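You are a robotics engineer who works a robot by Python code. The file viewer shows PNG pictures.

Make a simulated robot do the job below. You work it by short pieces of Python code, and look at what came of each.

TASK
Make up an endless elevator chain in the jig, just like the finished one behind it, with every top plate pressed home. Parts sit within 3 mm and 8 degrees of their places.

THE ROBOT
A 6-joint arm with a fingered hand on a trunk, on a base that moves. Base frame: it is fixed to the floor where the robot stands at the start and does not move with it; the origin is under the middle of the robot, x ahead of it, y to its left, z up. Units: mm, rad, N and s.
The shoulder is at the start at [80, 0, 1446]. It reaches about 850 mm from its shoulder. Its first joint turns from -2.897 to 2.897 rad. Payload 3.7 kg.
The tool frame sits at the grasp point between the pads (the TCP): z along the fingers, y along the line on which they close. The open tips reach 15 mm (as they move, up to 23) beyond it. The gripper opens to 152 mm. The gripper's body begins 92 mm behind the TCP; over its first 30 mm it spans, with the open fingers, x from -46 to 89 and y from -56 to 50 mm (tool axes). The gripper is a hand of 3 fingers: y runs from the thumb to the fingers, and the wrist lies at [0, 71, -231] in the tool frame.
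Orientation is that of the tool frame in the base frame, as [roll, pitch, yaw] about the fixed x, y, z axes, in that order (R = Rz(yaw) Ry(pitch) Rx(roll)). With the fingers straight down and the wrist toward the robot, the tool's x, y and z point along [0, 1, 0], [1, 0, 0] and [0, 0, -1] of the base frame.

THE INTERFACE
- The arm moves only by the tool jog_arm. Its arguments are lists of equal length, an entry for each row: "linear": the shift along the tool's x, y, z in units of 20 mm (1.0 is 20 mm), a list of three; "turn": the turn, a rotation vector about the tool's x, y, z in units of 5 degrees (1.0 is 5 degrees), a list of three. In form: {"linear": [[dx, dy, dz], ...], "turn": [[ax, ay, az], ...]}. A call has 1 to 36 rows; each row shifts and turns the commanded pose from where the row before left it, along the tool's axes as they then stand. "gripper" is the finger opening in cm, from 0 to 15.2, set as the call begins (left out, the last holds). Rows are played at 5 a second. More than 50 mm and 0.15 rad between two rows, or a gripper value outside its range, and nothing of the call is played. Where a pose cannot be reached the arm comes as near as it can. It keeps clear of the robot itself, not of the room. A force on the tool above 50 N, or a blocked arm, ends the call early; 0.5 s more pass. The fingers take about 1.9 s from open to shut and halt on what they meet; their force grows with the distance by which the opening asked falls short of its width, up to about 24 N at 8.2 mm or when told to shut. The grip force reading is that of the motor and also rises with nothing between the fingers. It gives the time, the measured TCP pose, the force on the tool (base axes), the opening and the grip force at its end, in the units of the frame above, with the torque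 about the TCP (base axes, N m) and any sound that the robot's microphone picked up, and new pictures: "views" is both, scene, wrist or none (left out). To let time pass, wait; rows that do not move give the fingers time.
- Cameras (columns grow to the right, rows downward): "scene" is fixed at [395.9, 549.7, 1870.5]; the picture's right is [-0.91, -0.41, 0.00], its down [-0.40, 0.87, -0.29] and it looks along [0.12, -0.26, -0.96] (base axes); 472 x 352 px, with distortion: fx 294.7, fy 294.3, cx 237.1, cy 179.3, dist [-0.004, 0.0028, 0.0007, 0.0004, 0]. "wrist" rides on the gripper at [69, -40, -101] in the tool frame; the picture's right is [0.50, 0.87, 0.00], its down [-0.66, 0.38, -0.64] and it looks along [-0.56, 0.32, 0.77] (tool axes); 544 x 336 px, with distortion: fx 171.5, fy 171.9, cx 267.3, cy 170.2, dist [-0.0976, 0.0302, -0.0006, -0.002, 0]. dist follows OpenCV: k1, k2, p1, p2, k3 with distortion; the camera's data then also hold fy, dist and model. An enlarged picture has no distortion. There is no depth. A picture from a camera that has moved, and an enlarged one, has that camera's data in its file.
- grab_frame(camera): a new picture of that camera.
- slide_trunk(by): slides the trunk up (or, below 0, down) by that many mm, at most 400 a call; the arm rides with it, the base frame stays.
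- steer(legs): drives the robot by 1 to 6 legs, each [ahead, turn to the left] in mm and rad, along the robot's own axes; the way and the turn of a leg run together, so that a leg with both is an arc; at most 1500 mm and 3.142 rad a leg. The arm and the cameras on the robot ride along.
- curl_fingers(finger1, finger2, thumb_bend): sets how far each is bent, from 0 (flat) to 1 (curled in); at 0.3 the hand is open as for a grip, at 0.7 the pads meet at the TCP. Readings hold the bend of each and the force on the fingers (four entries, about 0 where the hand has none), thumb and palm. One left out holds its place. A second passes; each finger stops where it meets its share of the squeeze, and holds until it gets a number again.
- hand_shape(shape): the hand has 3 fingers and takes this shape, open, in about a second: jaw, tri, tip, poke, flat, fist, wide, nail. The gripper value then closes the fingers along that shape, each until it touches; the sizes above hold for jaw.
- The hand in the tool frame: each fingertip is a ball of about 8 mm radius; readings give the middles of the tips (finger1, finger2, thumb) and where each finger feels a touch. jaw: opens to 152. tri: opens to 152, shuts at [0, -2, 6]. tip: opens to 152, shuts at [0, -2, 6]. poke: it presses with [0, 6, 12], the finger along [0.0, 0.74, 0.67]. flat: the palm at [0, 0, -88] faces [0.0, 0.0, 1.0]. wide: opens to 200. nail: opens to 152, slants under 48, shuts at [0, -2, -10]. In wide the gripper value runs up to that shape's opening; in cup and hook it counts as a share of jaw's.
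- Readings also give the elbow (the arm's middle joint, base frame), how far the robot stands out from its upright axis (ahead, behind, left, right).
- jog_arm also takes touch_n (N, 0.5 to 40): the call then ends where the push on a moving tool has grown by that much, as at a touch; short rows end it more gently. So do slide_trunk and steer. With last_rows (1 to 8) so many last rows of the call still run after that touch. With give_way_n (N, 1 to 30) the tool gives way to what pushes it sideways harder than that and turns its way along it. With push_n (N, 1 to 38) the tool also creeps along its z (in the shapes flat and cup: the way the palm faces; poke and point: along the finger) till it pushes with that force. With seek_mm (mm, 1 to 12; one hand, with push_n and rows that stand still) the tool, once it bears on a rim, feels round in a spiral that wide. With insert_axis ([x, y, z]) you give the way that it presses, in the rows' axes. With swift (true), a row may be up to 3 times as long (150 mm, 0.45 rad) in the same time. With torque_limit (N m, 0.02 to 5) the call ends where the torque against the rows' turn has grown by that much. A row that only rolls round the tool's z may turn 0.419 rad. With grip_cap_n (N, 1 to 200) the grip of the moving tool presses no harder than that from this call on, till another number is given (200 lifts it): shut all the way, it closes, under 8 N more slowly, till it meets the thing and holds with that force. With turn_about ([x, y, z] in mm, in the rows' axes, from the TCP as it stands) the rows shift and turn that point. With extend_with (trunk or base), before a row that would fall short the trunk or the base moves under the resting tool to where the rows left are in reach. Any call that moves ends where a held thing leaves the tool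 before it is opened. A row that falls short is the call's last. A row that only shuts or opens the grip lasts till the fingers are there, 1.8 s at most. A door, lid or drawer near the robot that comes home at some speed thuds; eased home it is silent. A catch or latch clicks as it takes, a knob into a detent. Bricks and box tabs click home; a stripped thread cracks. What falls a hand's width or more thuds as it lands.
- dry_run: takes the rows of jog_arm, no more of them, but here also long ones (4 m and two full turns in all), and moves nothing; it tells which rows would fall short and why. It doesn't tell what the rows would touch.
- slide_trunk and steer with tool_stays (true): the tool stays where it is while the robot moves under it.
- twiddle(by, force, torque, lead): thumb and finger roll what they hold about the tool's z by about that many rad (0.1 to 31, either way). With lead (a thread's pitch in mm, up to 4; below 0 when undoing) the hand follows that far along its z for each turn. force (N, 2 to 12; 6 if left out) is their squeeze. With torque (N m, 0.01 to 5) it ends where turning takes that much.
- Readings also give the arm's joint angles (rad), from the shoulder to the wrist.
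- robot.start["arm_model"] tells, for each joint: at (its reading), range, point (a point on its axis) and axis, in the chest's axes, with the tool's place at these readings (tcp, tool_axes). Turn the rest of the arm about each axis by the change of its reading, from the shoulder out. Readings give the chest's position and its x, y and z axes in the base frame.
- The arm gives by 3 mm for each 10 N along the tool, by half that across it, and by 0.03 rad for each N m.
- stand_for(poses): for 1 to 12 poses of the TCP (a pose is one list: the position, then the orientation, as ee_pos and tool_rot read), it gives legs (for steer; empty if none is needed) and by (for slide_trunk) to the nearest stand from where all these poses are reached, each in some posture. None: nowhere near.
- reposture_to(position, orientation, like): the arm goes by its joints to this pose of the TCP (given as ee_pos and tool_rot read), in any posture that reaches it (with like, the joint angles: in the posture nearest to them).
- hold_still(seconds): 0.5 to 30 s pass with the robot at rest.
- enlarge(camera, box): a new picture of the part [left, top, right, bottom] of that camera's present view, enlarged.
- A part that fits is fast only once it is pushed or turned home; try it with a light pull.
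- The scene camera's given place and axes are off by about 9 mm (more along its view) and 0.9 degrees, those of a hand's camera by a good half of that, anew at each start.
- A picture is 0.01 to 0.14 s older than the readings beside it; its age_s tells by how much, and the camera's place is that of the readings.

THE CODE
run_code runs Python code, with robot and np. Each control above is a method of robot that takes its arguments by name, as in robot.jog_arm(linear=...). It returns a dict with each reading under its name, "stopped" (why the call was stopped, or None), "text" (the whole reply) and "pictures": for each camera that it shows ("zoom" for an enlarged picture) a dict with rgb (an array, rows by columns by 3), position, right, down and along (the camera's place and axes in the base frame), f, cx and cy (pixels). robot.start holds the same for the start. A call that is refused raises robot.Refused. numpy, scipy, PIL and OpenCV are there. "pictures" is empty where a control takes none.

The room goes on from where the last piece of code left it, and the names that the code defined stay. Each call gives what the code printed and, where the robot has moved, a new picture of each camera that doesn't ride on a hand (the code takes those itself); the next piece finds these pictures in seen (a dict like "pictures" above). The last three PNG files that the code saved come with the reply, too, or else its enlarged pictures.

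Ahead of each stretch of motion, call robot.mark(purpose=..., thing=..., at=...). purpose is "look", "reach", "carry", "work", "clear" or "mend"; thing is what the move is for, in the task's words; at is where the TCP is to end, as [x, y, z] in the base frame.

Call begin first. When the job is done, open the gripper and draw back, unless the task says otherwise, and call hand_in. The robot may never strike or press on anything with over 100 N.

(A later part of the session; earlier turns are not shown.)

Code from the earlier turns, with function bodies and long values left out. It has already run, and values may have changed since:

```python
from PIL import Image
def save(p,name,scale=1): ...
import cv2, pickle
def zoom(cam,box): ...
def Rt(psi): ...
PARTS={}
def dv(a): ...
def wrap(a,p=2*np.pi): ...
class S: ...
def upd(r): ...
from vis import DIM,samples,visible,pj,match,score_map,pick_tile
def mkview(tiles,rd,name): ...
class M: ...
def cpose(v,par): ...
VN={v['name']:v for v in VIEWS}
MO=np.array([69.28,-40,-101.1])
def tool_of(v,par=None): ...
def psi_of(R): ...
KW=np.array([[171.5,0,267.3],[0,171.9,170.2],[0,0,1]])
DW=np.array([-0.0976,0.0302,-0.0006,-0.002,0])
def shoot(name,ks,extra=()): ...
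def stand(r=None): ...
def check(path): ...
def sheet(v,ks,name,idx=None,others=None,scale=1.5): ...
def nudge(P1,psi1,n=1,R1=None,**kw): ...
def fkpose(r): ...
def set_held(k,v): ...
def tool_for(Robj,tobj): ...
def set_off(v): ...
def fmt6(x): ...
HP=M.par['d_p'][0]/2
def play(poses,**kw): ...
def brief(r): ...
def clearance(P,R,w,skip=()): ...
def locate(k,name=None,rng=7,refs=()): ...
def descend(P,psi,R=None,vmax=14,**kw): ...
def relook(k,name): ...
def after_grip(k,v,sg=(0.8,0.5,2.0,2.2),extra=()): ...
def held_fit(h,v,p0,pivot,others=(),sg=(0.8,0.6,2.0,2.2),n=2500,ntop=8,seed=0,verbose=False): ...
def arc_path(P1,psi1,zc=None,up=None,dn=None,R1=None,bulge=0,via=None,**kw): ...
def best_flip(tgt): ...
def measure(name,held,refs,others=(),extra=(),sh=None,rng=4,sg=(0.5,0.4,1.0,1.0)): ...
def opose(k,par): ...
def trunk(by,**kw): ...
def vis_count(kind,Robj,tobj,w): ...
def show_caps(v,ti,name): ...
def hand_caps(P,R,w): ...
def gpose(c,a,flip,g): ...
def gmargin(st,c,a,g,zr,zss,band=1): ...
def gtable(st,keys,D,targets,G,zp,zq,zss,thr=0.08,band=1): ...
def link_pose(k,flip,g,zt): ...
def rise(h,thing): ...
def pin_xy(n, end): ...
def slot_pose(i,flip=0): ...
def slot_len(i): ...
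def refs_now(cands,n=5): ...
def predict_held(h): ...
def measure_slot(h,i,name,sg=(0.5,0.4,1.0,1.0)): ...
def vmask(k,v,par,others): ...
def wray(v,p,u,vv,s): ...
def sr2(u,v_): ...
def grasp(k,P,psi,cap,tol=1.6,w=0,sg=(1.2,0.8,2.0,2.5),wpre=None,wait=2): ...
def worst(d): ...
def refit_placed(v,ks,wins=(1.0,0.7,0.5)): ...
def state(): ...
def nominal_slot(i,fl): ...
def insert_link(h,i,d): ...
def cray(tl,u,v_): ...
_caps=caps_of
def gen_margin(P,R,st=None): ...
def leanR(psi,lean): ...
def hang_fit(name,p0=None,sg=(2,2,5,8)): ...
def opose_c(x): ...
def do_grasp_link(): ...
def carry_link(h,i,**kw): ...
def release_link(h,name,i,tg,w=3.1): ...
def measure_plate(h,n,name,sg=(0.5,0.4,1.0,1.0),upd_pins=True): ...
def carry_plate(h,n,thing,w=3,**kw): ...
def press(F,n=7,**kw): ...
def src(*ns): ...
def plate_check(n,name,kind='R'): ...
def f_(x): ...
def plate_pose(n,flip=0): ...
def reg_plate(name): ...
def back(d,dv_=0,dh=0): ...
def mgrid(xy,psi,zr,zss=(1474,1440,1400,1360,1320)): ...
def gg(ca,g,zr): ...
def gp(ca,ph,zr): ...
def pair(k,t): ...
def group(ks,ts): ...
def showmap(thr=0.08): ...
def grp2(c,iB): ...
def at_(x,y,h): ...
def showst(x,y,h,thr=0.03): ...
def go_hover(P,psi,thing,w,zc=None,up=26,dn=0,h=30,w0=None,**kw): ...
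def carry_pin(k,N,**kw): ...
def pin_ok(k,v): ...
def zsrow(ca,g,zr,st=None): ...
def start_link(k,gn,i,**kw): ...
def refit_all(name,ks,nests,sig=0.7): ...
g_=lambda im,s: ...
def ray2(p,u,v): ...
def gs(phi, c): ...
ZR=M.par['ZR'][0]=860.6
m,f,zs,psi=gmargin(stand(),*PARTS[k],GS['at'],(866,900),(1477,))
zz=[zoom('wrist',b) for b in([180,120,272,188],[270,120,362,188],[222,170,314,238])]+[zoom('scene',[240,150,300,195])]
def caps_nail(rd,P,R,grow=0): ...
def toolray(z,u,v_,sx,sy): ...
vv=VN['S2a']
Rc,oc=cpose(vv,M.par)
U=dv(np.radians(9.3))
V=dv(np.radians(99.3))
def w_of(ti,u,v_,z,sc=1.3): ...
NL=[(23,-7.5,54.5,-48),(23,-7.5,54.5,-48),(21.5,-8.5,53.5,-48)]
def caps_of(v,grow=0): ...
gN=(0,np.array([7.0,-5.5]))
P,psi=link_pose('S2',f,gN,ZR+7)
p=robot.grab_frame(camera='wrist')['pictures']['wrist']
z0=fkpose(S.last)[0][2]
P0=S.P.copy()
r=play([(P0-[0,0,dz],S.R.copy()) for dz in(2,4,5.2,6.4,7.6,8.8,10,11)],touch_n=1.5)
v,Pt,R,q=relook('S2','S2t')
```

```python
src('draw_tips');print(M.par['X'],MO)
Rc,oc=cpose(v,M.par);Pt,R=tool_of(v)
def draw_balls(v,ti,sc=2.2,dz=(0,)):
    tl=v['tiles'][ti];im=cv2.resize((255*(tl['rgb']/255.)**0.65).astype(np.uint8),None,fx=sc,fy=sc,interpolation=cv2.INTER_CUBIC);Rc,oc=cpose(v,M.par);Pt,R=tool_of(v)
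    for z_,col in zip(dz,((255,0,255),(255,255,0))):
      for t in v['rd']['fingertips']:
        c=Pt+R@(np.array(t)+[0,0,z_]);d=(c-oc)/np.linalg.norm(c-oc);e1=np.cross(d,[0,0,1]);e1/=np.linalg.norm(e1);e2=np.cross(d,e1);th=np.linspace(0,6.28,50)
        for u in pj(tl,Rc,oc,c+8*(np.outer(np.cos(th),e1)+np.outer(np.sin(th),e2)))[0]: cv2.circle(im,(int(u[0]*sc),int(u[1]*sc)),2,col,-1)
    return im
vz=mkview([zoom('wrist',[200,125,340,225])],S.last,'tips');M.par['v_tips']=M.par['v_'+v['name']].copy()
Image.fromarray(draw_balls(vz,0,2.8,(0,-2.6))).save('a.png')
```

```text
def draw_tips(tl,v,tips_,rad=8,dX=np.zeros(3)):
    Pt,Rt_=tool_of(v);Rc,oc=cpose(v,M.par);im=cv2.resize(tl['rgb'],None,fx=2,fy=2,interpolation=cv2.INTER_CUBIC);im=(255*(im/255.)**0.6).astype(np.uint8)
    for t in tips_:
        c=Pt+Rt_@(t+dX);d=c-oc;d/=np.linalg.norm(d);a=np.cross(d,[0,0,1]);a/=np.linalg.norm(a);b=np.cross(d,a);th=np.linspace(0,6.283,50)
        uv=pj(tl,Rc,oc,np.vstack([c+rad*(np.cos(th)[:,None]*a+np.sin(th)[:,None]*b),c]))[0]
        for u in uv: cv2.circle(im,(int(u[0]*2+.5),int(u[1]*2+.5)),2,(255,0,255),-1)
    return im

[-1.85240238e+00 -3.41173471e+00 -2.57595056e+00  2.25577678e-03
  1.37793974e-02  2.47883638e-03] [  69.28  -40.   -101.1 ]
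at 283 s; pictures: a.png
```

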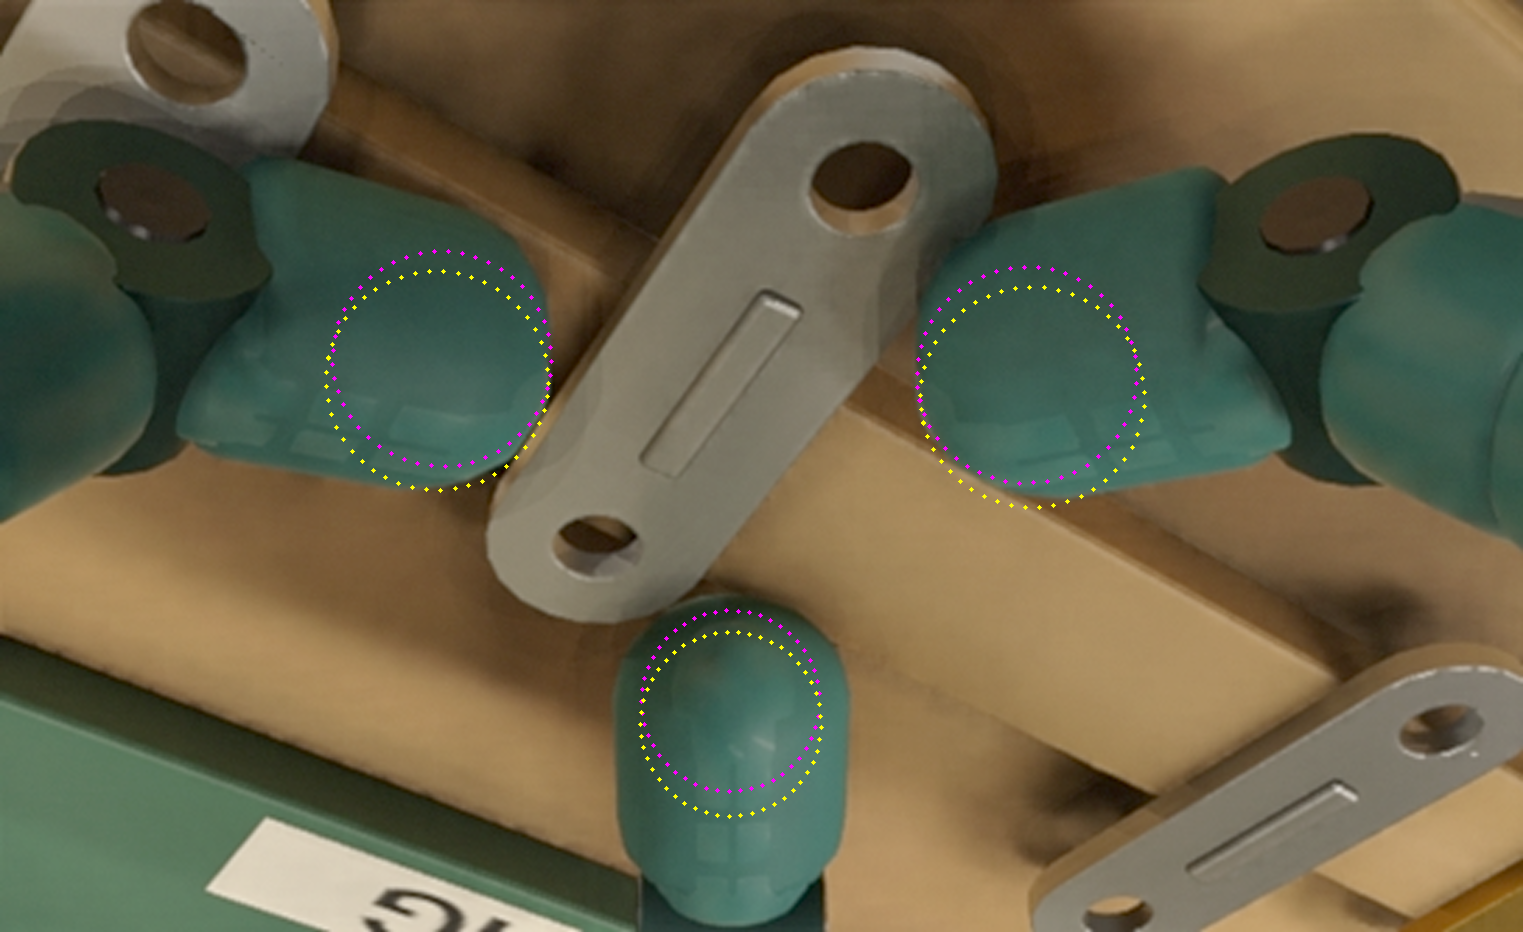

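```python
z0=fkpose(S.last)[0][2];P0=S.P.copy();R0=S.R.copy();f0=fkpose(S.last)[0]
r=play([(P0-[0,0,dz],R0) for dz in(1,2,3,4)],touch_n=1.5);brief(r)
if r['stopped']: S.P=P0+(fkpose(r)[0]-f0);S.R=R0
print('dz',fkpose(r)[0][2]-z0,r['fingertips'],r['finger forces'],r.get('touch'))
v,Pt,R,q=relook('S2','S2t');print(q,'TCP over rail',Pt[2]-ZR,(P-Pt).round(2))
vz=mkview([zoom('wrist',[200,125,340,225])],S.last,'tips');M.par['v_tips']=M.par['v_'+v['name']].copy()
Image.fromarray(draw_balls(vz,0,2.8,(0,))).save('a.png')
```

```text
t 284.4 fk-cmd [0. 0. 0.] F [-0.2, 0.0, 0.5] w 34.4 g 0.0 stop stopped in row 2: the force on the tool changed by as much as was asked; the commanded pose now lies on the row's line, as far along as the tool got cmd [431.9 235.9 856.7] psi 104.1 zs 1477.1 []
dz -0.3724662366721532 [[21.8, 12.1, -10.6], [-21.9, 12.4, -9.6], [-0.2, -25.3, -9.9]] [0.0, 0.0, 0.1, 0.1, 0.5, 0.1] [None, None, [-0.2, -25.6, -2.1]]
{'S2': (155, 159)} TCP over rail -3.61804666384171 [ 0.27  0.24 10.62]
at 284 s; pictures: scene, a.png
```

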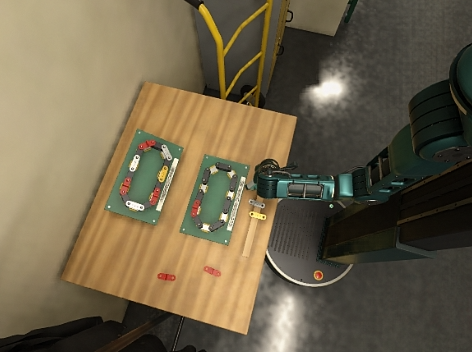

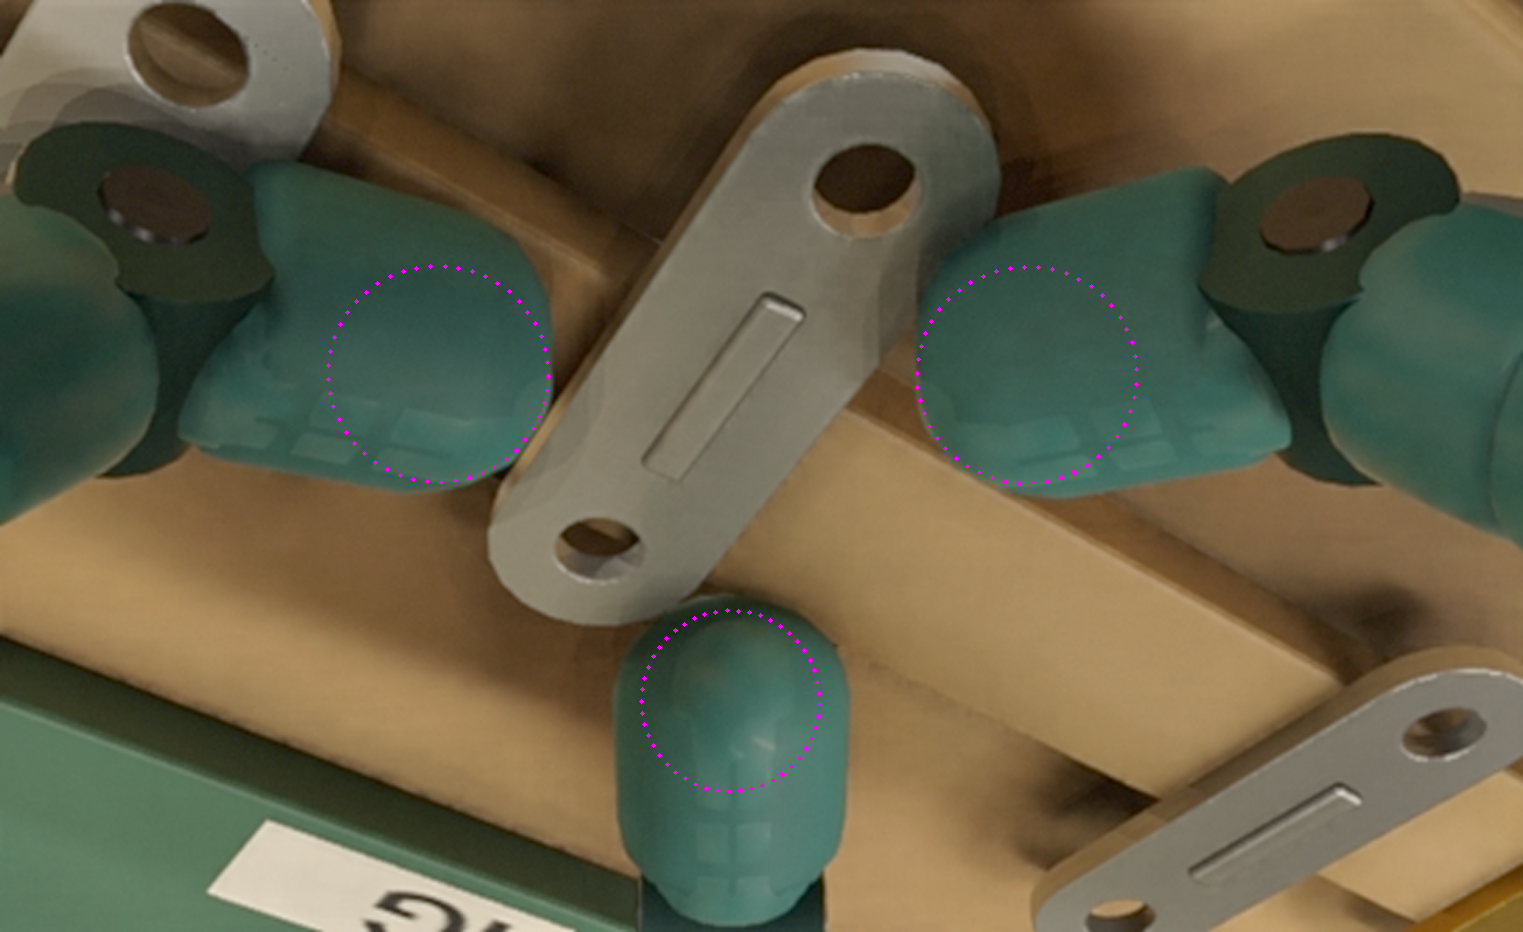

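```python
set_off(v);DZ=1.5
def bend(r): return 0.3+(84-r)/190.
PHI={'t1':30,'t2':150,'tt':270};FI={'t1':0,'t2':1,'tt':2}
def gtri(n,sh=0.): return gs(PHI[n],(HP+sh,0))
def radii(n,ra,rb):
    x=np.full(3,float(ra));x[FI[n]]=rb;return x
def curl(rr):
    b=bend(np.asarray(rr));r=upd(robot.curl_fingers(finger1=float(b[0]),finger2=float(b[1]),thumb_bend=float(b[2])));brief(r)
    t=np.array(r['fingertips']);print(' r',np.hypot(t[:,0],t[:,1]).round(1),'z',t[:,2],'bend',r['bend'],r['finger forces'],r.get('touch'));return r
k,gn='S2','t1';m,f,zs,psi=gmargin(stand(),*PARTS[k],gtri(gn,2.5),(866,900),(1477,));print(m,f,np.degrees(psi));S.job=(k,gn,7,f)
P,psi=link_pose(k,f,gtri(gn,2.5),ZR+6);print(P,clearance(P,Rt(psi),2*(radii(gn,19.9,64.1)-8)))
pa=arc_path(P+S.off+[0,0,24],psi+S.dpsi,up=14,dn=0,vend=2);
if check(pa):
    robot.mark(purpose='reach',thing='steel top plate',at=(P+S.off).tolist())
    r=play(pa,grip_cap_n=6);brief(r);r=curl(radii(gn,19.9,64.1))
    v,g=locate(k,'S2h',rng=3,refs=['S3']);sheet(v,v['oth'],'a.png',scale=1.3);save(robot.grab_frame(camera='wrist')['pictures']['wrist'],'b.png',2.5)
```

```text
0.3 1 133.94429718678313
[452.50965043 235.83245934 866.6       ] {'S2': 2.0, 'S3': 11.4}
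rows 10 margin 0.32 end 0.32 every row is in reach
t 286.9 fk-cmd [-5.  -2.4  3.2] F [0.5, -0.1, 0.5] w 34.3 g 0.1 stop None cmd [453.9 238.9 887.9] psi 134.4 zs 1477.1 []
t 288.2 fk-cmd [-5.2 -2.5  2.6] F [-0.4, -0.5, 0.8] w 32.3 g 0.0 stop None cmd [453.9 238.9 887.9] psi 134.4 zs 1477.1 []
 r [38.3 18.5 15.3] z [-5.1 -6.5 -6.4] bend [0.57, 0.7, 0.62] [0.0, 0.0, 0.0, 0.1, 0.1, 0.0] None
S2h {'S2': (151, 160), 'S3': (130, 136)} moved [-0.1  0.1] 0.0 view [ 1.   0.7  0.1  0.7 -1.9 -0.9] off [ 3.   2.1 -3.1] 0.1
at 288 s; pictures: scene, a.png, b.png
```

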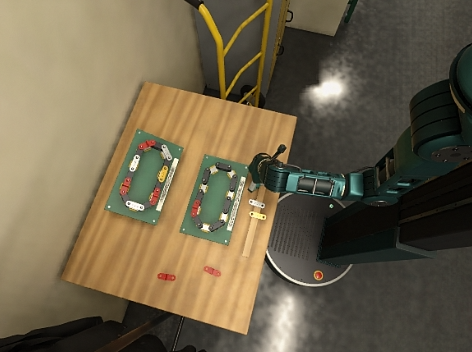

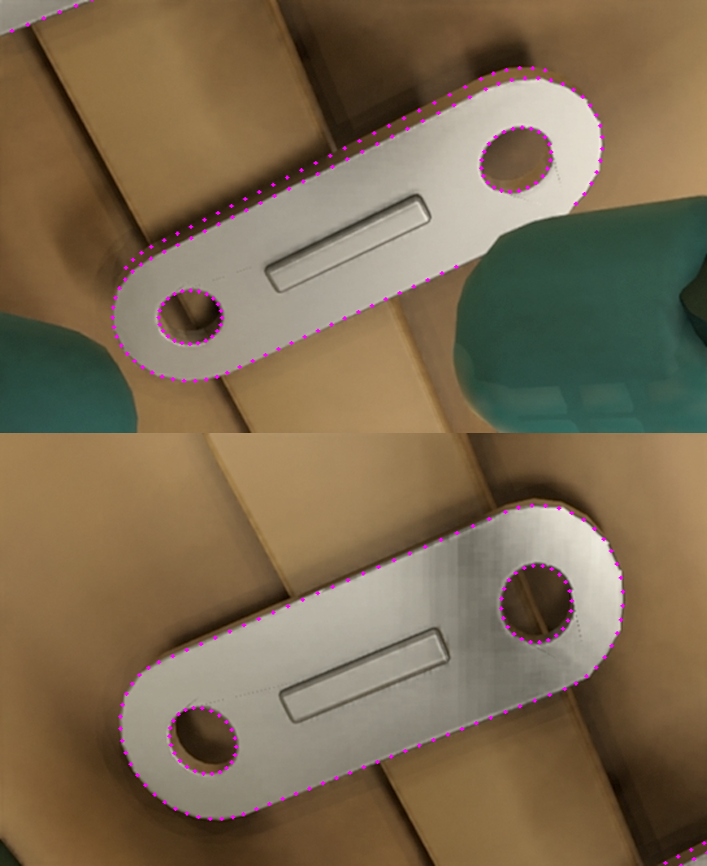

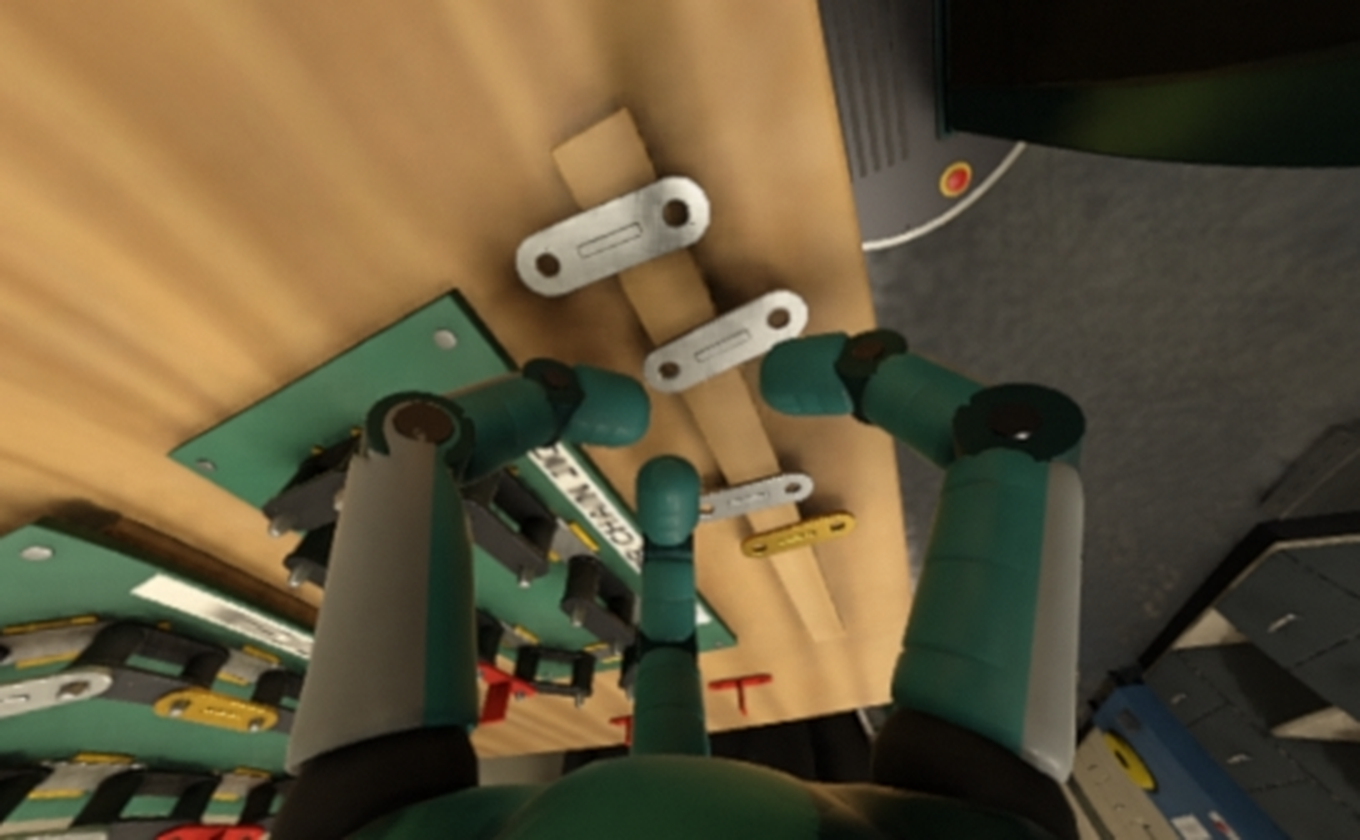

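```python
print(S.last['text'])
r=upd(robot.hold_still(seconds=0.5));t=np.array(r['fingertips']);print(np.hypot(t[:,0],t[:,1]).round(1),t[:,2],r['bend'],r['shape'],r['clock'])
```

```text
clock: 288.2
ee_pos: [450.2, 237.2, 889.6]
tool_rot: [-3.139, 0.003, -2.367]
contact_force: [-0.4, -0.5, 0.8]
mean force: [0.08, 0.19, -0.03]
moment: [0.0, 0.0, 0.0]
grip_width: 32.3
grasp_force: 0.0
shape: fingers
bend: [0.57, 0.7, 0.62]
finger forces: [0.0, 0.0, 0.0, 0.1, 0.1, 0.0]
fingertips: [[33.3, 18.9, -5.1], [-16.4, 8.5, -6.5], [-0.1, -15.3, -6.4]]
joint angles: [-0.161, -0.236, 0.0, 1.878, -0.635, -1.337, -1.976]
elbow: [150.2, 206.4, 1137.5]
trunk travel left (down, up): [-838.0, 2.0]
robot x, y, heading: [116.5, 207.7, 0.148]
stands out: [389.0, 268.0, 304.0, 304.0]
chest position: [112.5, 207.4, 1477.1]
chest axes: [[0.9882, 0.1531, 0.0], [-0.1531, 0.9882, 0.0], [0.0, 0.0, 1.0]]
[42.  15.9 11.8] [-2.7 -5.9 -6.2] [0.54, 0.71, 0.63] fingers 288.7
at 289 s; pictures: scene
```

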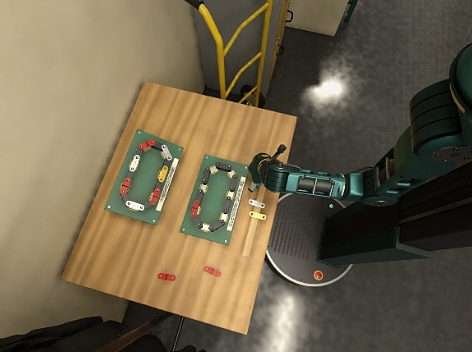

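```python
print(clearance(S.P-S.off-[0,0,9],S.R,152))
r=upd(robot.hand_shape(shape='jaw'));print(r['clock'],r['fingertips'])
r=nudge(S.P-[0,0,1.0],psi_of(S.R),grip_cap_n=14);print(r['clock'],r['fingertips'])
r=curl(radii(gn,19.9,64.1))
```

```text
{'S1': 8.0, 'S3': 20.8}
289.6 [[71.2, 42.7, 6.5], [-70.2, 41.7, 6.9], [0.3, -81.0, 8.6]]
290.3 [[72.8, 41.7, 6.0], [-72.6, 41.8, 5.7], [0.9, -84.2, 5.9]]
t 291.6 fk-cmd [-5.4 -2.4  2.2] F [0.5, 0.7, -0.3] w 85.0 g 0.0 stop None cmd [453.9 238.9 886.9] psi 134.4 zs 1477.1 []
 r [72.6 52.8 41.1] z [ 7.1 13.1 13.9] bend [0.36, 0.46, 0.62] [0.0, 0.0, 0.0, 0.1, 0.1, 0.1] None
at 292 s; pictures: scene
```

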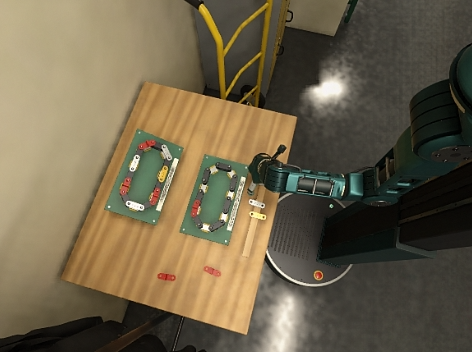

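```python
def tips_(r=None):
    r=r or S.last;t=np.array(r['fingertips']);print(' t',r['clock'],'r',np.hypot(t[:,0],t[:,1]).round(1),'az',np.degrees(np.arctan2(t[:,1],t[:,0])).round(),'z',t[:,2],'bend',r['bend'],r['finger forces'],r.get('touch'));return t
for _ in range(2): r=upd(robot.hold_still(seconds=0.7));tips_()
print([(l['clock'],l['bend'],np.hypot(*np.array(l['fingertips'])[:,:2].T).round(1).tolist(),[t[2] for t in l['fingertips']]) for l in S.log if l.get('shape')=='fingers'][:14])
```

```text
t 292.3 r [65.8 28.6 25.9] az [ 30. 152. -90.] z [ 6.5 11.2  9.1] bend [0.4, 0.58, 0.63] [0.1, 0.0, 0.1, 0.0, 0.1, 0.0] None
 t 293.0 r [65.8 21.8 21.8] az [ 30. 149. -91.] z [6.5 6.9 6. ] bend [0.4, 0.63, 0.63] [0.0, 0.0, 0.0, 0.0, 0.1, 0.0] None
[(119.9, [0.74, 0.64, 0.62], [0.7, 19.0, 22.3], [-0.1, 6.8, 4.9]), (121.5, [0.75, 0.59, 0.59], [0.7, 28.2, 29.2], [-0.1, 6.2, 6.0]), (122.8, [0.75, 0.5, 0.47], [0.7, 46.7, 51.5], [-0.1, 6.9, 6.5]), (124.8, [0.75, 0.47, 0.47], [0.7, 51.4, 51.5], [1.2, 5.8, 6.5]), (125.9, [0.75, 0.47, 0.47], [1.3, 51.4, 51.5], [-1.1, 5.8, 6.5]), (127.8, [0.75, 0.47, 0.47], [3.2, 51.4, 51.5], [-0.9, 5.8, 6.5]), (129.1, [0.75, 0.47, 0.47], [3.2, 51.4, 51.5], [-0.9, 5.8, 6.5]), (288.2, [0.57, 0.7, 0.62], [38.3, 18.5, 15.3], [-5.1, -6.5, -6.4]), (288.7, [0.54, 0.71, 0.63], [42.0, 15.9, 11.8], [-2.7, -5.9, -6.2]), (291.6, [0.36, 0.46, 0.62], [72.6, 52.8, 41.1], [7.1, 13.1, 13.9]), (292.3, [0.4, 0.58, 0.63], [65.8, 28.6, 25.9], [6.5, 11.2, 9.1]), (293.0, [0.4, 0.63, 0.63], [65.8, 21.8, 21.8], [6.5, 6.9, 6.0])]
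at 293 s; pictures: scene
```

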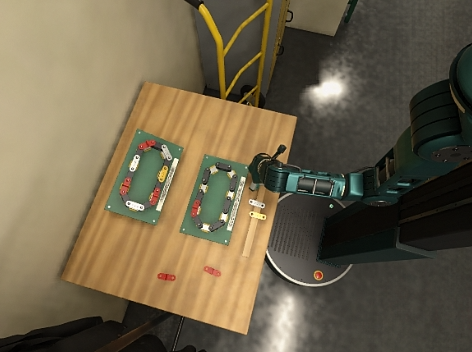

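```python
v,g=locate(k,'S2i',rng=3,refs=['S3'])
P,psi=link_pose(k,f,gtri(gn,2.5),ZR+6.5);print(clearance(P,Rt(psi),2*(radii(gn,21.8,65.8)-8)))
r=descend(P,psi,grip_cap_n=6);brief(r);t=tips_()
v,Pt,R,q=relook(k,k+'g');print(q,'err',(P-Pt).round(2),np.degrees(wrap(psi-psi_of(R))).round(2))
def tips_vs(k,v):
    Pt,R=tool_of(v);Ro_,to=opose(k,M.par);t=(Pt+np.array(v['rd']['fingertips'])@R.T+[0,0,DZ]-to)@Ro_;t[:,2]-=1.35
    print(' tips in plate frame (z from mid-plane)',t.round(1).tolist(),'gaps',(np.hypot(np.maximum(np.abs(t[:,0])-HP,0),t[:,1])-17.35).round(1));return t
tips_vs(k,v);sheet(v,v['oth'],'a.png',scale=1.6);save(robot.grab_frame(camera='wrist')['pictures']['wrist'],'b.png',2.5)
```

```text
S2i {'S2': (160, 168), 'S3': (131, 136)} moved [-0.   0.1] -0.1 view [ 0.2  1.5 -0.5  1.5 -0.5  0. ] off [ 3.   2.1 -3.1] 0.09
{'S2': 3.7, 'S3': 10.6}
t 294.0 fk-cmd [-5.  -2.5  1.7] F [-0.2, -0.2, 0.1] w 64.1 g 0.0 stop None cmd [455.4 238.1 864. ] psi 134.2 zs 1477.1 []
 t 294.0 r [65.8 21.8 21.8] az [ 30. 149. -91.] z [6.5 6.9 6. ] bend [0.4, 0.63, 0.63] [0.0, 0.1, 0.0, 0.1, 0.1, 0.0] None
{'S2': (161, 169)} err [-0.11 -0.28  0.65] -0.16
 tips in plate frame (z from mid-plane) [[-42.5, 0.3, -0.6], [33.8, 19.4, -1.0], [34.4, -18.5, 0.1]] gaps [4.5 6.1 5.8]
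at 294 s; pictures: scene, a.png, b.png
```

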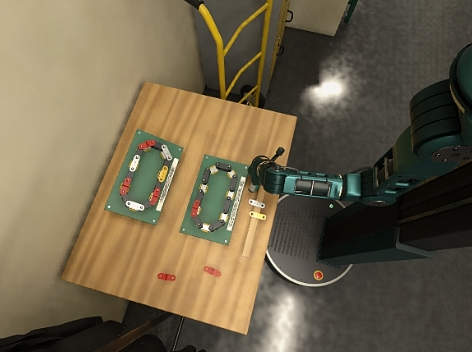

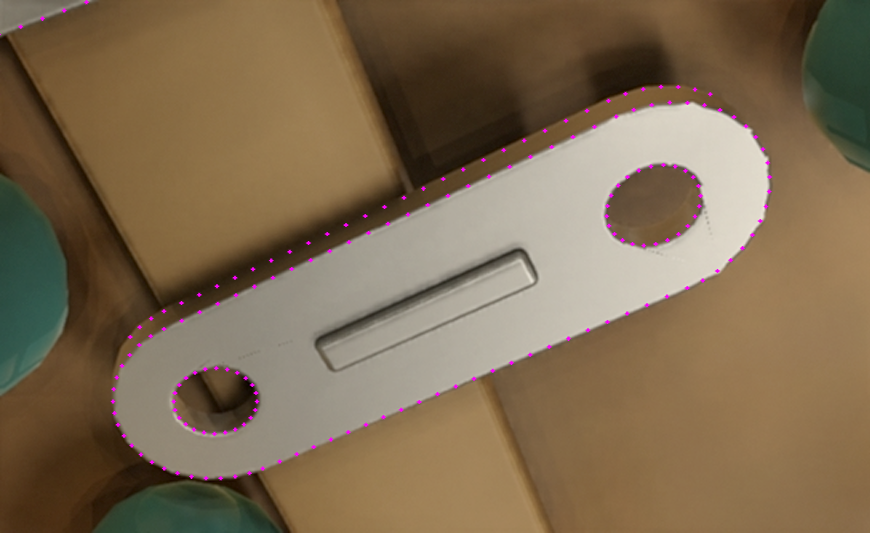

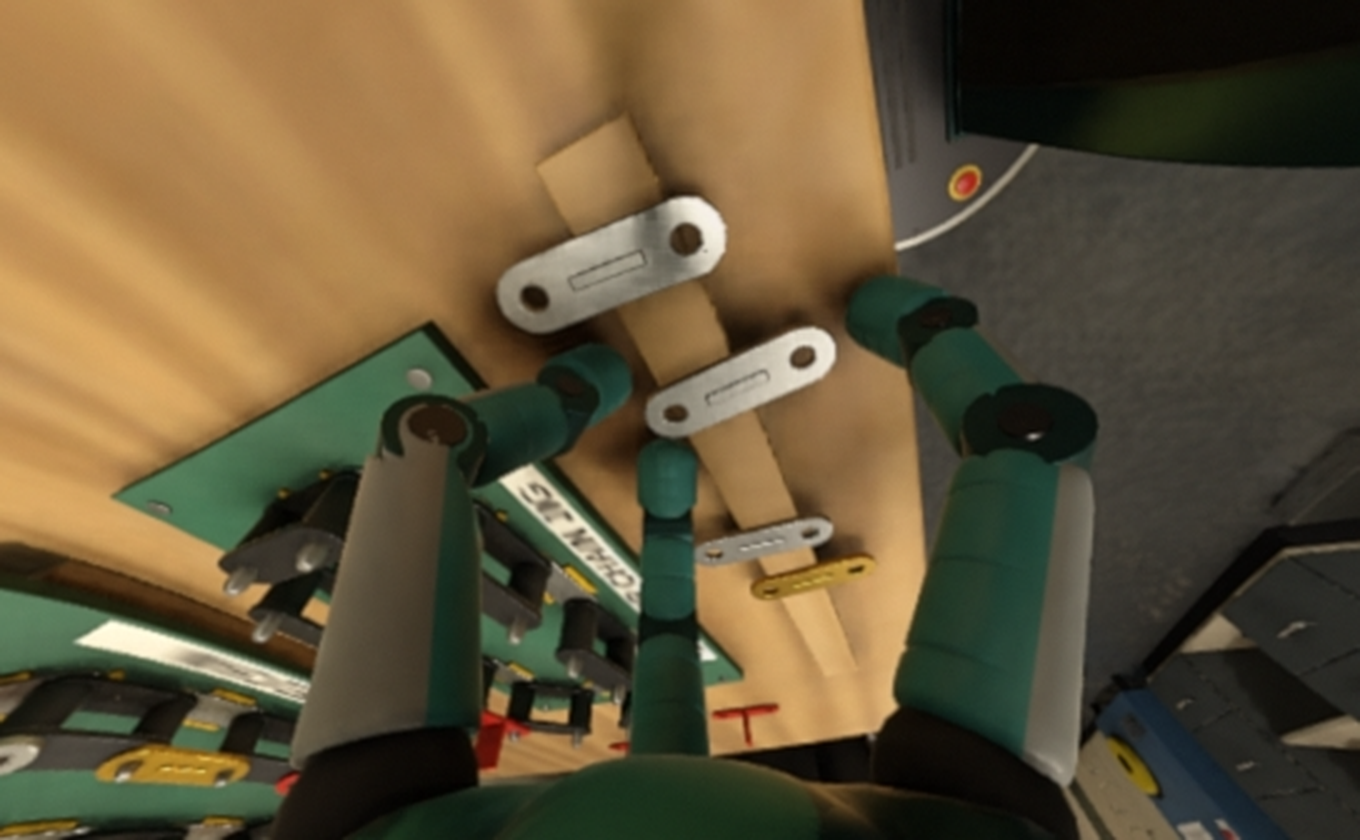

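```python
r=curl(radii(gn,13.5,54.5));print(r['text'].split('\n')[-3:])
for _ in range(3):
    if min(np.array(S.last['finger forces'])[[0,1,4]])>2.5: break
    r=upd(robot.hold_still(seconds=0.5));tips_()
v2=after_grip(k,v,(1.5,0.8,2,2));print(S.ht.round(1));tips_vs(k+'h',v2);sheet(v2,v2['oth'],'a.png',scale=1.6);save(robot.grab_frame(camera='wrist')['pictures']['wrist'],'b.png',2.5)
```

```text
t 295.2 fk-cmd [-5.4 -2.4  2.3] F [0.6, -0.1, 0.0] w 52.3 g 2.6 stop None cmd [455.4 238.1 864. ] psi 134.2 zs 1477.1 []
 r [59.8 17.  14.9] z [6.4 6.9 6.5] bend [0.43, 0.65, 0.67] [1.0, 2.0, 0.0, 0.0, 1.2, 0.1] [[45.7, 26.7, 7.2], [-8.8, 5.5, 8.5], [0.7, -8.6, 6.2]]
['stands out: [390.0, 268.0, 304.0, 304.0]', 'chest position: [112.4, 207.6, 1477.1]', 'chest axes: [[0.9882, 0.1531, 0.0], [-0.1531, 0.9882, -0.0001], [-0.0001, 0.0001, 1.0]]']
 t 295.7 r [60.4 17.  14.1] az [ 30. 151. -87.] z [6.1 6.9 6.4] bend [0.43, 0.65, 0.68] [1.2, 3.2, 0.1, 0.0, 2.1, 0.0] [[45.3, 27.3, 6.1], [-10.3, 7.9, 10.9], [0.5, -7.9, 5.8]]
 t 296.2 r [60.4 17.  13.8] az [ 30. 151. -88.] z [6.1 6.9 7.1] bend [0.43, 0.65, 0.68] [1.1, 3.3, 0.0, 0.0, 2.0, 0.1] [[45.4, 26.9, 5.0], [-10.1, 7.7, 10.9], [1.4, -6.0, 6.3]]
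 t 296.7 r [60.4 17.  13.8] az [ 30. 151. -88.] z [6.1 6.9 7.1] bend [0.43, 0.65, 0.68] [1.0, 3.3, 0.0, 0.0, 2.1, 0.1] [[45.5, 27.4, 5.3], [-10.1, 6.7, 10.9], [0.6, -6.1, 5.6]]
 gripped {'S2h': (154, 166)} xy 0.44 1.10 yaw 1.49 z -0.09 tilt 0.08 1.24 sd xy 0.08 0.27 yaw 0.60 z 0.36 tilt 0.62 0.73
[19.2 12.   5.9]
 tips in plate frame (z from mid-plane) [[-37.8, -0.0, -0.8], [31.6, 13.1, -0.3], [28.8, -13.6, -0.3]] gaps [-0.1 -0.3 -1.4]
at 297 s; pictures: scene, a.png, b.png
```

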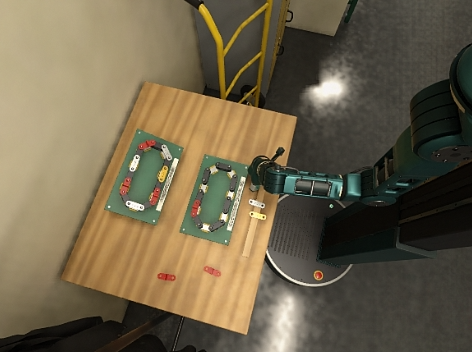

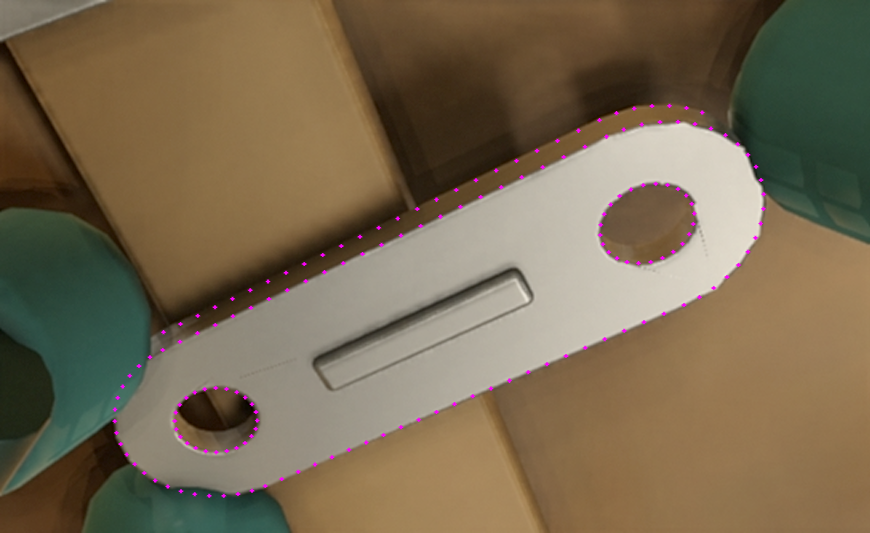

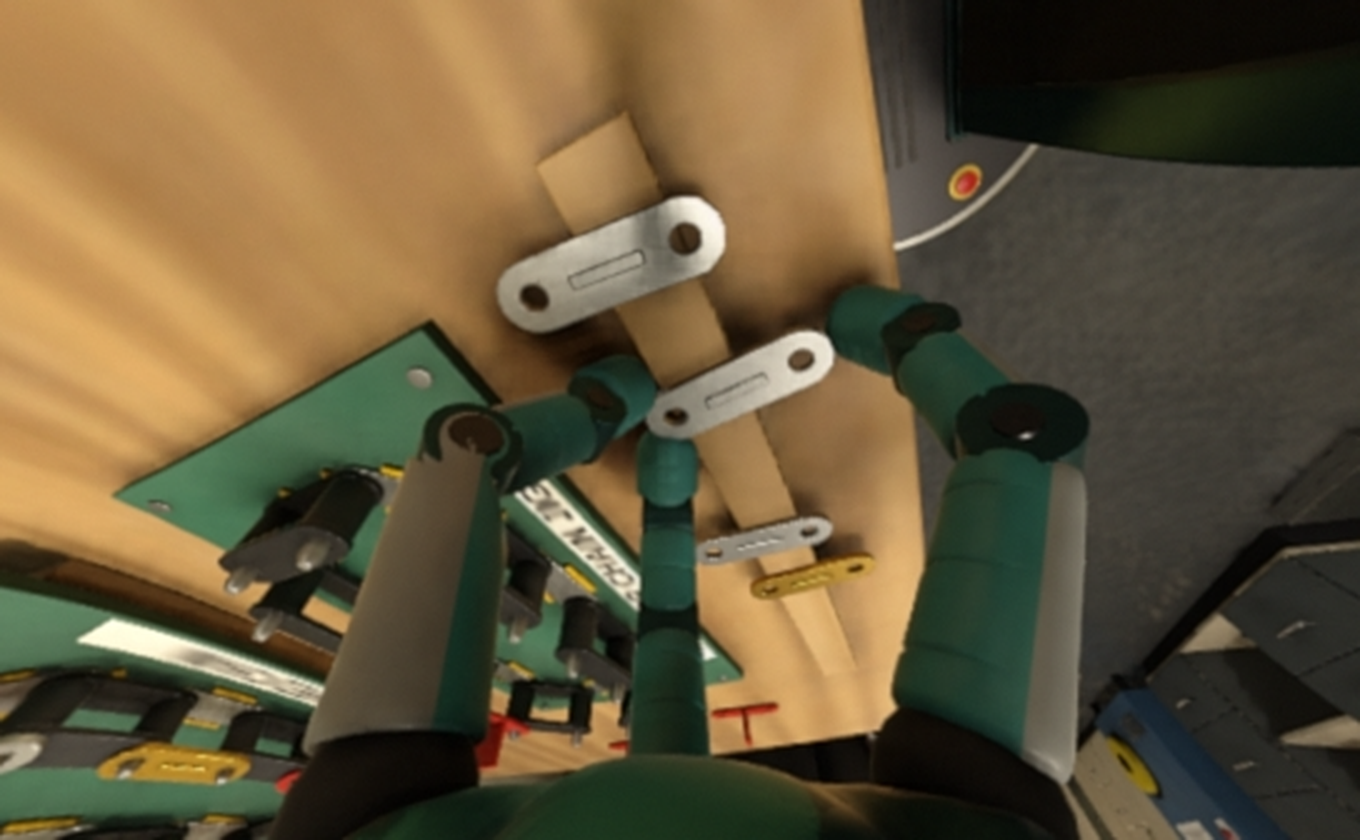

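```python
r=upd(robot.jog_arm(linear=[[0,0,0]],turn=[[0,0,0]],grip_cap_n=10));tips_();print(r['grasp_force'])
if r['finger forces'][0]<2.5:
    r=curl(radii(gn,12,49))
h=k+'h';v3=shoot('S2c2',[h]);M.par['v_S2c2']=M.par['v_'+v2['name']].copy();p0=M.par[h].copy();Pt,R=tool_of(v3)
q,sd=held_fit(h,v3,p0,Pt+R@[0,0,5],[],(1.5,0.6,2,2));set_held(h,v3);print(q,fmt6(M.par[h]-p0),S.ht.round(1),fmt6(M.par[h]));tips_vs(h,v3);sheet(v3,[h],'a.png',scale=1.6)
```

```text
t 297.3 r [58.2 16.4 16.1] az [ 30. 151. -89.] z [6.3 7.  5.7] bend [0.44, 0.65, 0.66] [3.0, 3.6, 0.0, 0.0, 1.3, 0.0] [[43.1, 26.0, 6.2], [-10.5, 6.6, 11.8], [0.2, -8.4, 5.7]]
4.6
{'S2h': (152, 166)} xy 1.93 -0.32 yaw -0.83 z 0.37 tilt -0.86 -0.04 [18.1 10.3  5.6] xy 432.37 231.13 yaw 14.78 z 860.88 tilt -0.77 1.20
 tips in plate frame (z from mid-plane) [[-37.4, 0.1, -1.5], [29.3, 13.9, -0.5], [28.4, -14.3, 0.6]] gaps [-0.6 -1.  -1.1]
at 297 s; pictures: scene, a.png
```

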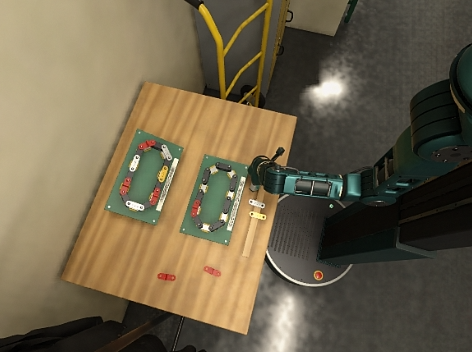

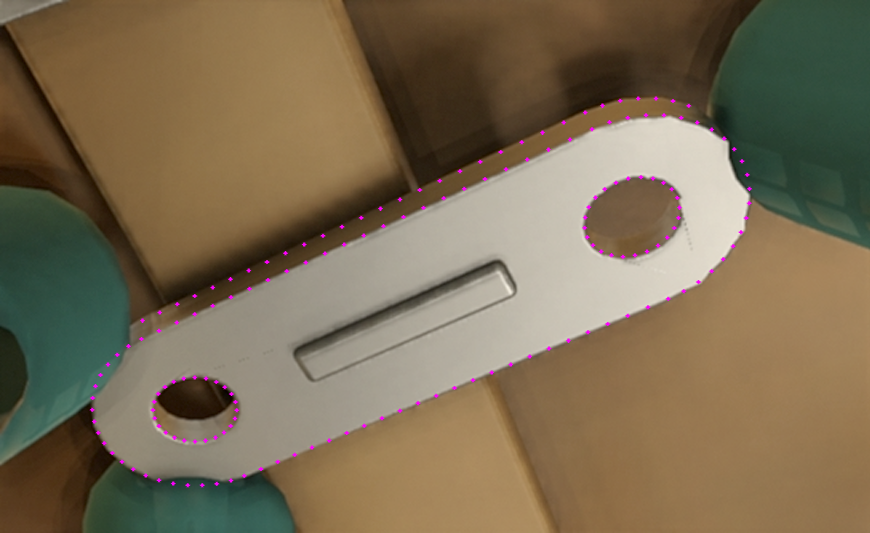

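```python
tg=plate_pose(7);robot.mark(purpose='carry',thing='steel top plate',at=[580,466,896])
P0=S.P.copy();r=play([(P0+[0,0,z],S.R.copy()) for z in(1.5,4,8,14,20)]);brief(r);tips_()
S.held=h;v=measure(h+'l',h,['S3'],[],sg=(1.0,0.7,1.5,2.5));print(S.ht.round(1),fmt6(M.par[h]));tips_vs(h,v);sheet(v,v['oth'],'a.png',[0],scale=1.8)
```

```text
t 298.8 fk-cmd [-4.9 -2.6  1.7] F [-0.4, -0.5, 0.8] w 50.6 g 4.1 stop None cmd [455.4 238.1 884. ] psi 134.2 zs 1477.1 []
 t 298.8 r [56.4 17.5 14.4] az [ 31. 150. -89.] z [5.  7.5 5.9] bend [0.44, 0.65, 0.67] [3.4, 2.5, 0.0, 0.1, 2.4, 0.1] [[42.9, 26.2, 5.8], [-9.4, 5.6, 6.7], [-0.2, -8.4, 6.1]]
S2hl {'S3': (133, 136)} [ 0.8  1.2 -1.3 -0.2 -1.2 -0.4] off [ 2.5  2.4 -2.3]
 held {'S2h': (136, 153)} moved xy -0.08 1.01 yaw 0.26 z -0.44 tilt -1.86 -0.13 sd xy 0.09 0.36 yaw 0.71 z 0.48 tilt 0.67 0.78
[17.4 11.1  6. ] xy 432.67 231.55 yaw 15.05 z 880.25 tilt -2.62 0.94
 tips in plate frame (z from mid-plane) [[-35.8, 0.4, 0.1], [29.7, 13.8, 0.1], [27.5, -13.9, 0.6]] gaps [-2.2 -0.9 -1.8]
at 299 s; pictures: scene, a.png
```

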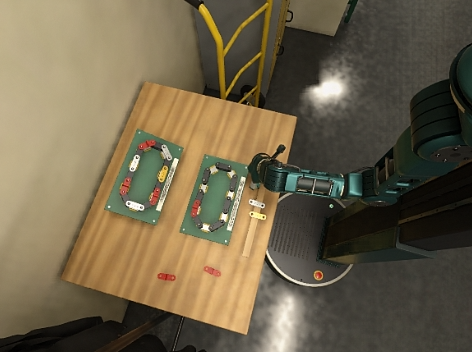

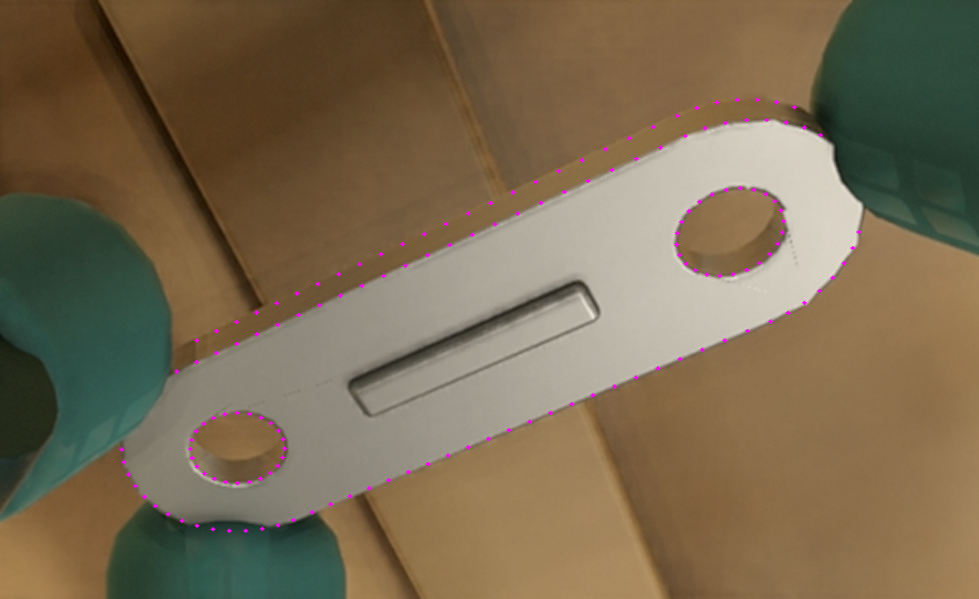

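```python
def wnow():
    t=np.array(S.last['fingertips']);return 2*(np.hypot(t[:,0],t[:,1])-8)
tg=plate_pose(7);tg=plate_pose(7,best_flip(tg));Pt,R=tool_for(*tg);print([clearance(Pt+[0,0,hh],R,wnow()) for hh in(5,12)])
d=carry_plate(h,7,'steel top plate',w=wnow(),up=12,zbot=914);tips_()
```

```text
[{'PN1': 11.8, 'PN7': 3.3, 'IL7': -0.8, 'RN1': 7.2, 'PN6': 19.1, 'IL6': -3.5}, {'PN1': 15.1, 'PN7': 5.0, 'IL7': 5.6, 'RN1': 10.7, 'PN6': 20.7, 'IL6': 3.5}]
flip 1
held clear {'IL6': 13.3, 'PN7': 4.5, 'IL7': 13.3} hand clear {'PN5': 9.6, 'PN6': 8.9, 'IL6': 3.2, 'PN7': 4.9, 'IL7': 5.3, 'RN1': 10.6}
rows 14 margin 0.33 end 0.34 every row is in reach
t 302.0 fk-cmd [-5.2 -0.8  5. ] F [0.3, -0.4, 0.5] w 50.6 g 3.7 stop None cmd [580.9 465.5 904.7] psi 127.4 zs 1477.0 []
[3.3, 2.6, 0.1, 0.1, 2.4, 0.0] [[49.6, 27.9, 5.8], [-15.2, 8.7, 7.5], [0.2, -14.4, 5.9]]
S2hp {'PN7': (54, 54), 'IL7': (105, 146), 'IL6': (129, 166), 'RN1': (128, 191), 'PN1': (90, 114), 'N6': (46, 55)} [-0.   1.1  0.9  0.1 -0.4 -2.9] off [ 3.6  3.  -5. ]
 held {'S2h': (147, 160)} moved xy 0.15 -0.00 yaw -0.21 z -0.13 tilt -0.14 -0.27 sd xy 0.07 0.32 yaw 0.64 z 0.38 tilt 0.58 0.76
 pins {'PN7': ((52, 52), [-0.01, -0.11], 0.31), 'IL7': ((110, 147), [-0.13, -0.12], 0.13), 'IL6': ((139, 165), [0.1, -0.24], 0.01)}
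 vs target: along -0.99 across -0.44 yaw -0.64 z 14.09 pitch(+end up) 0.37 roll 0.09
 t 302.0 r [56.9 17.5 14.4] az [ 29. 150. -89.] z [5.8 7.5 5.9] bend [0.44, 0.64, 0.67] [3.3, 2.6, 0.1, 0.1, 2.4, 0.0] [[43.1, 25.6, 5.9], [-8.7, 5.8, 6.1], [0.3, -7.2, 5.6]]
at 302 s; pictures: scene, b.png, a.png
```

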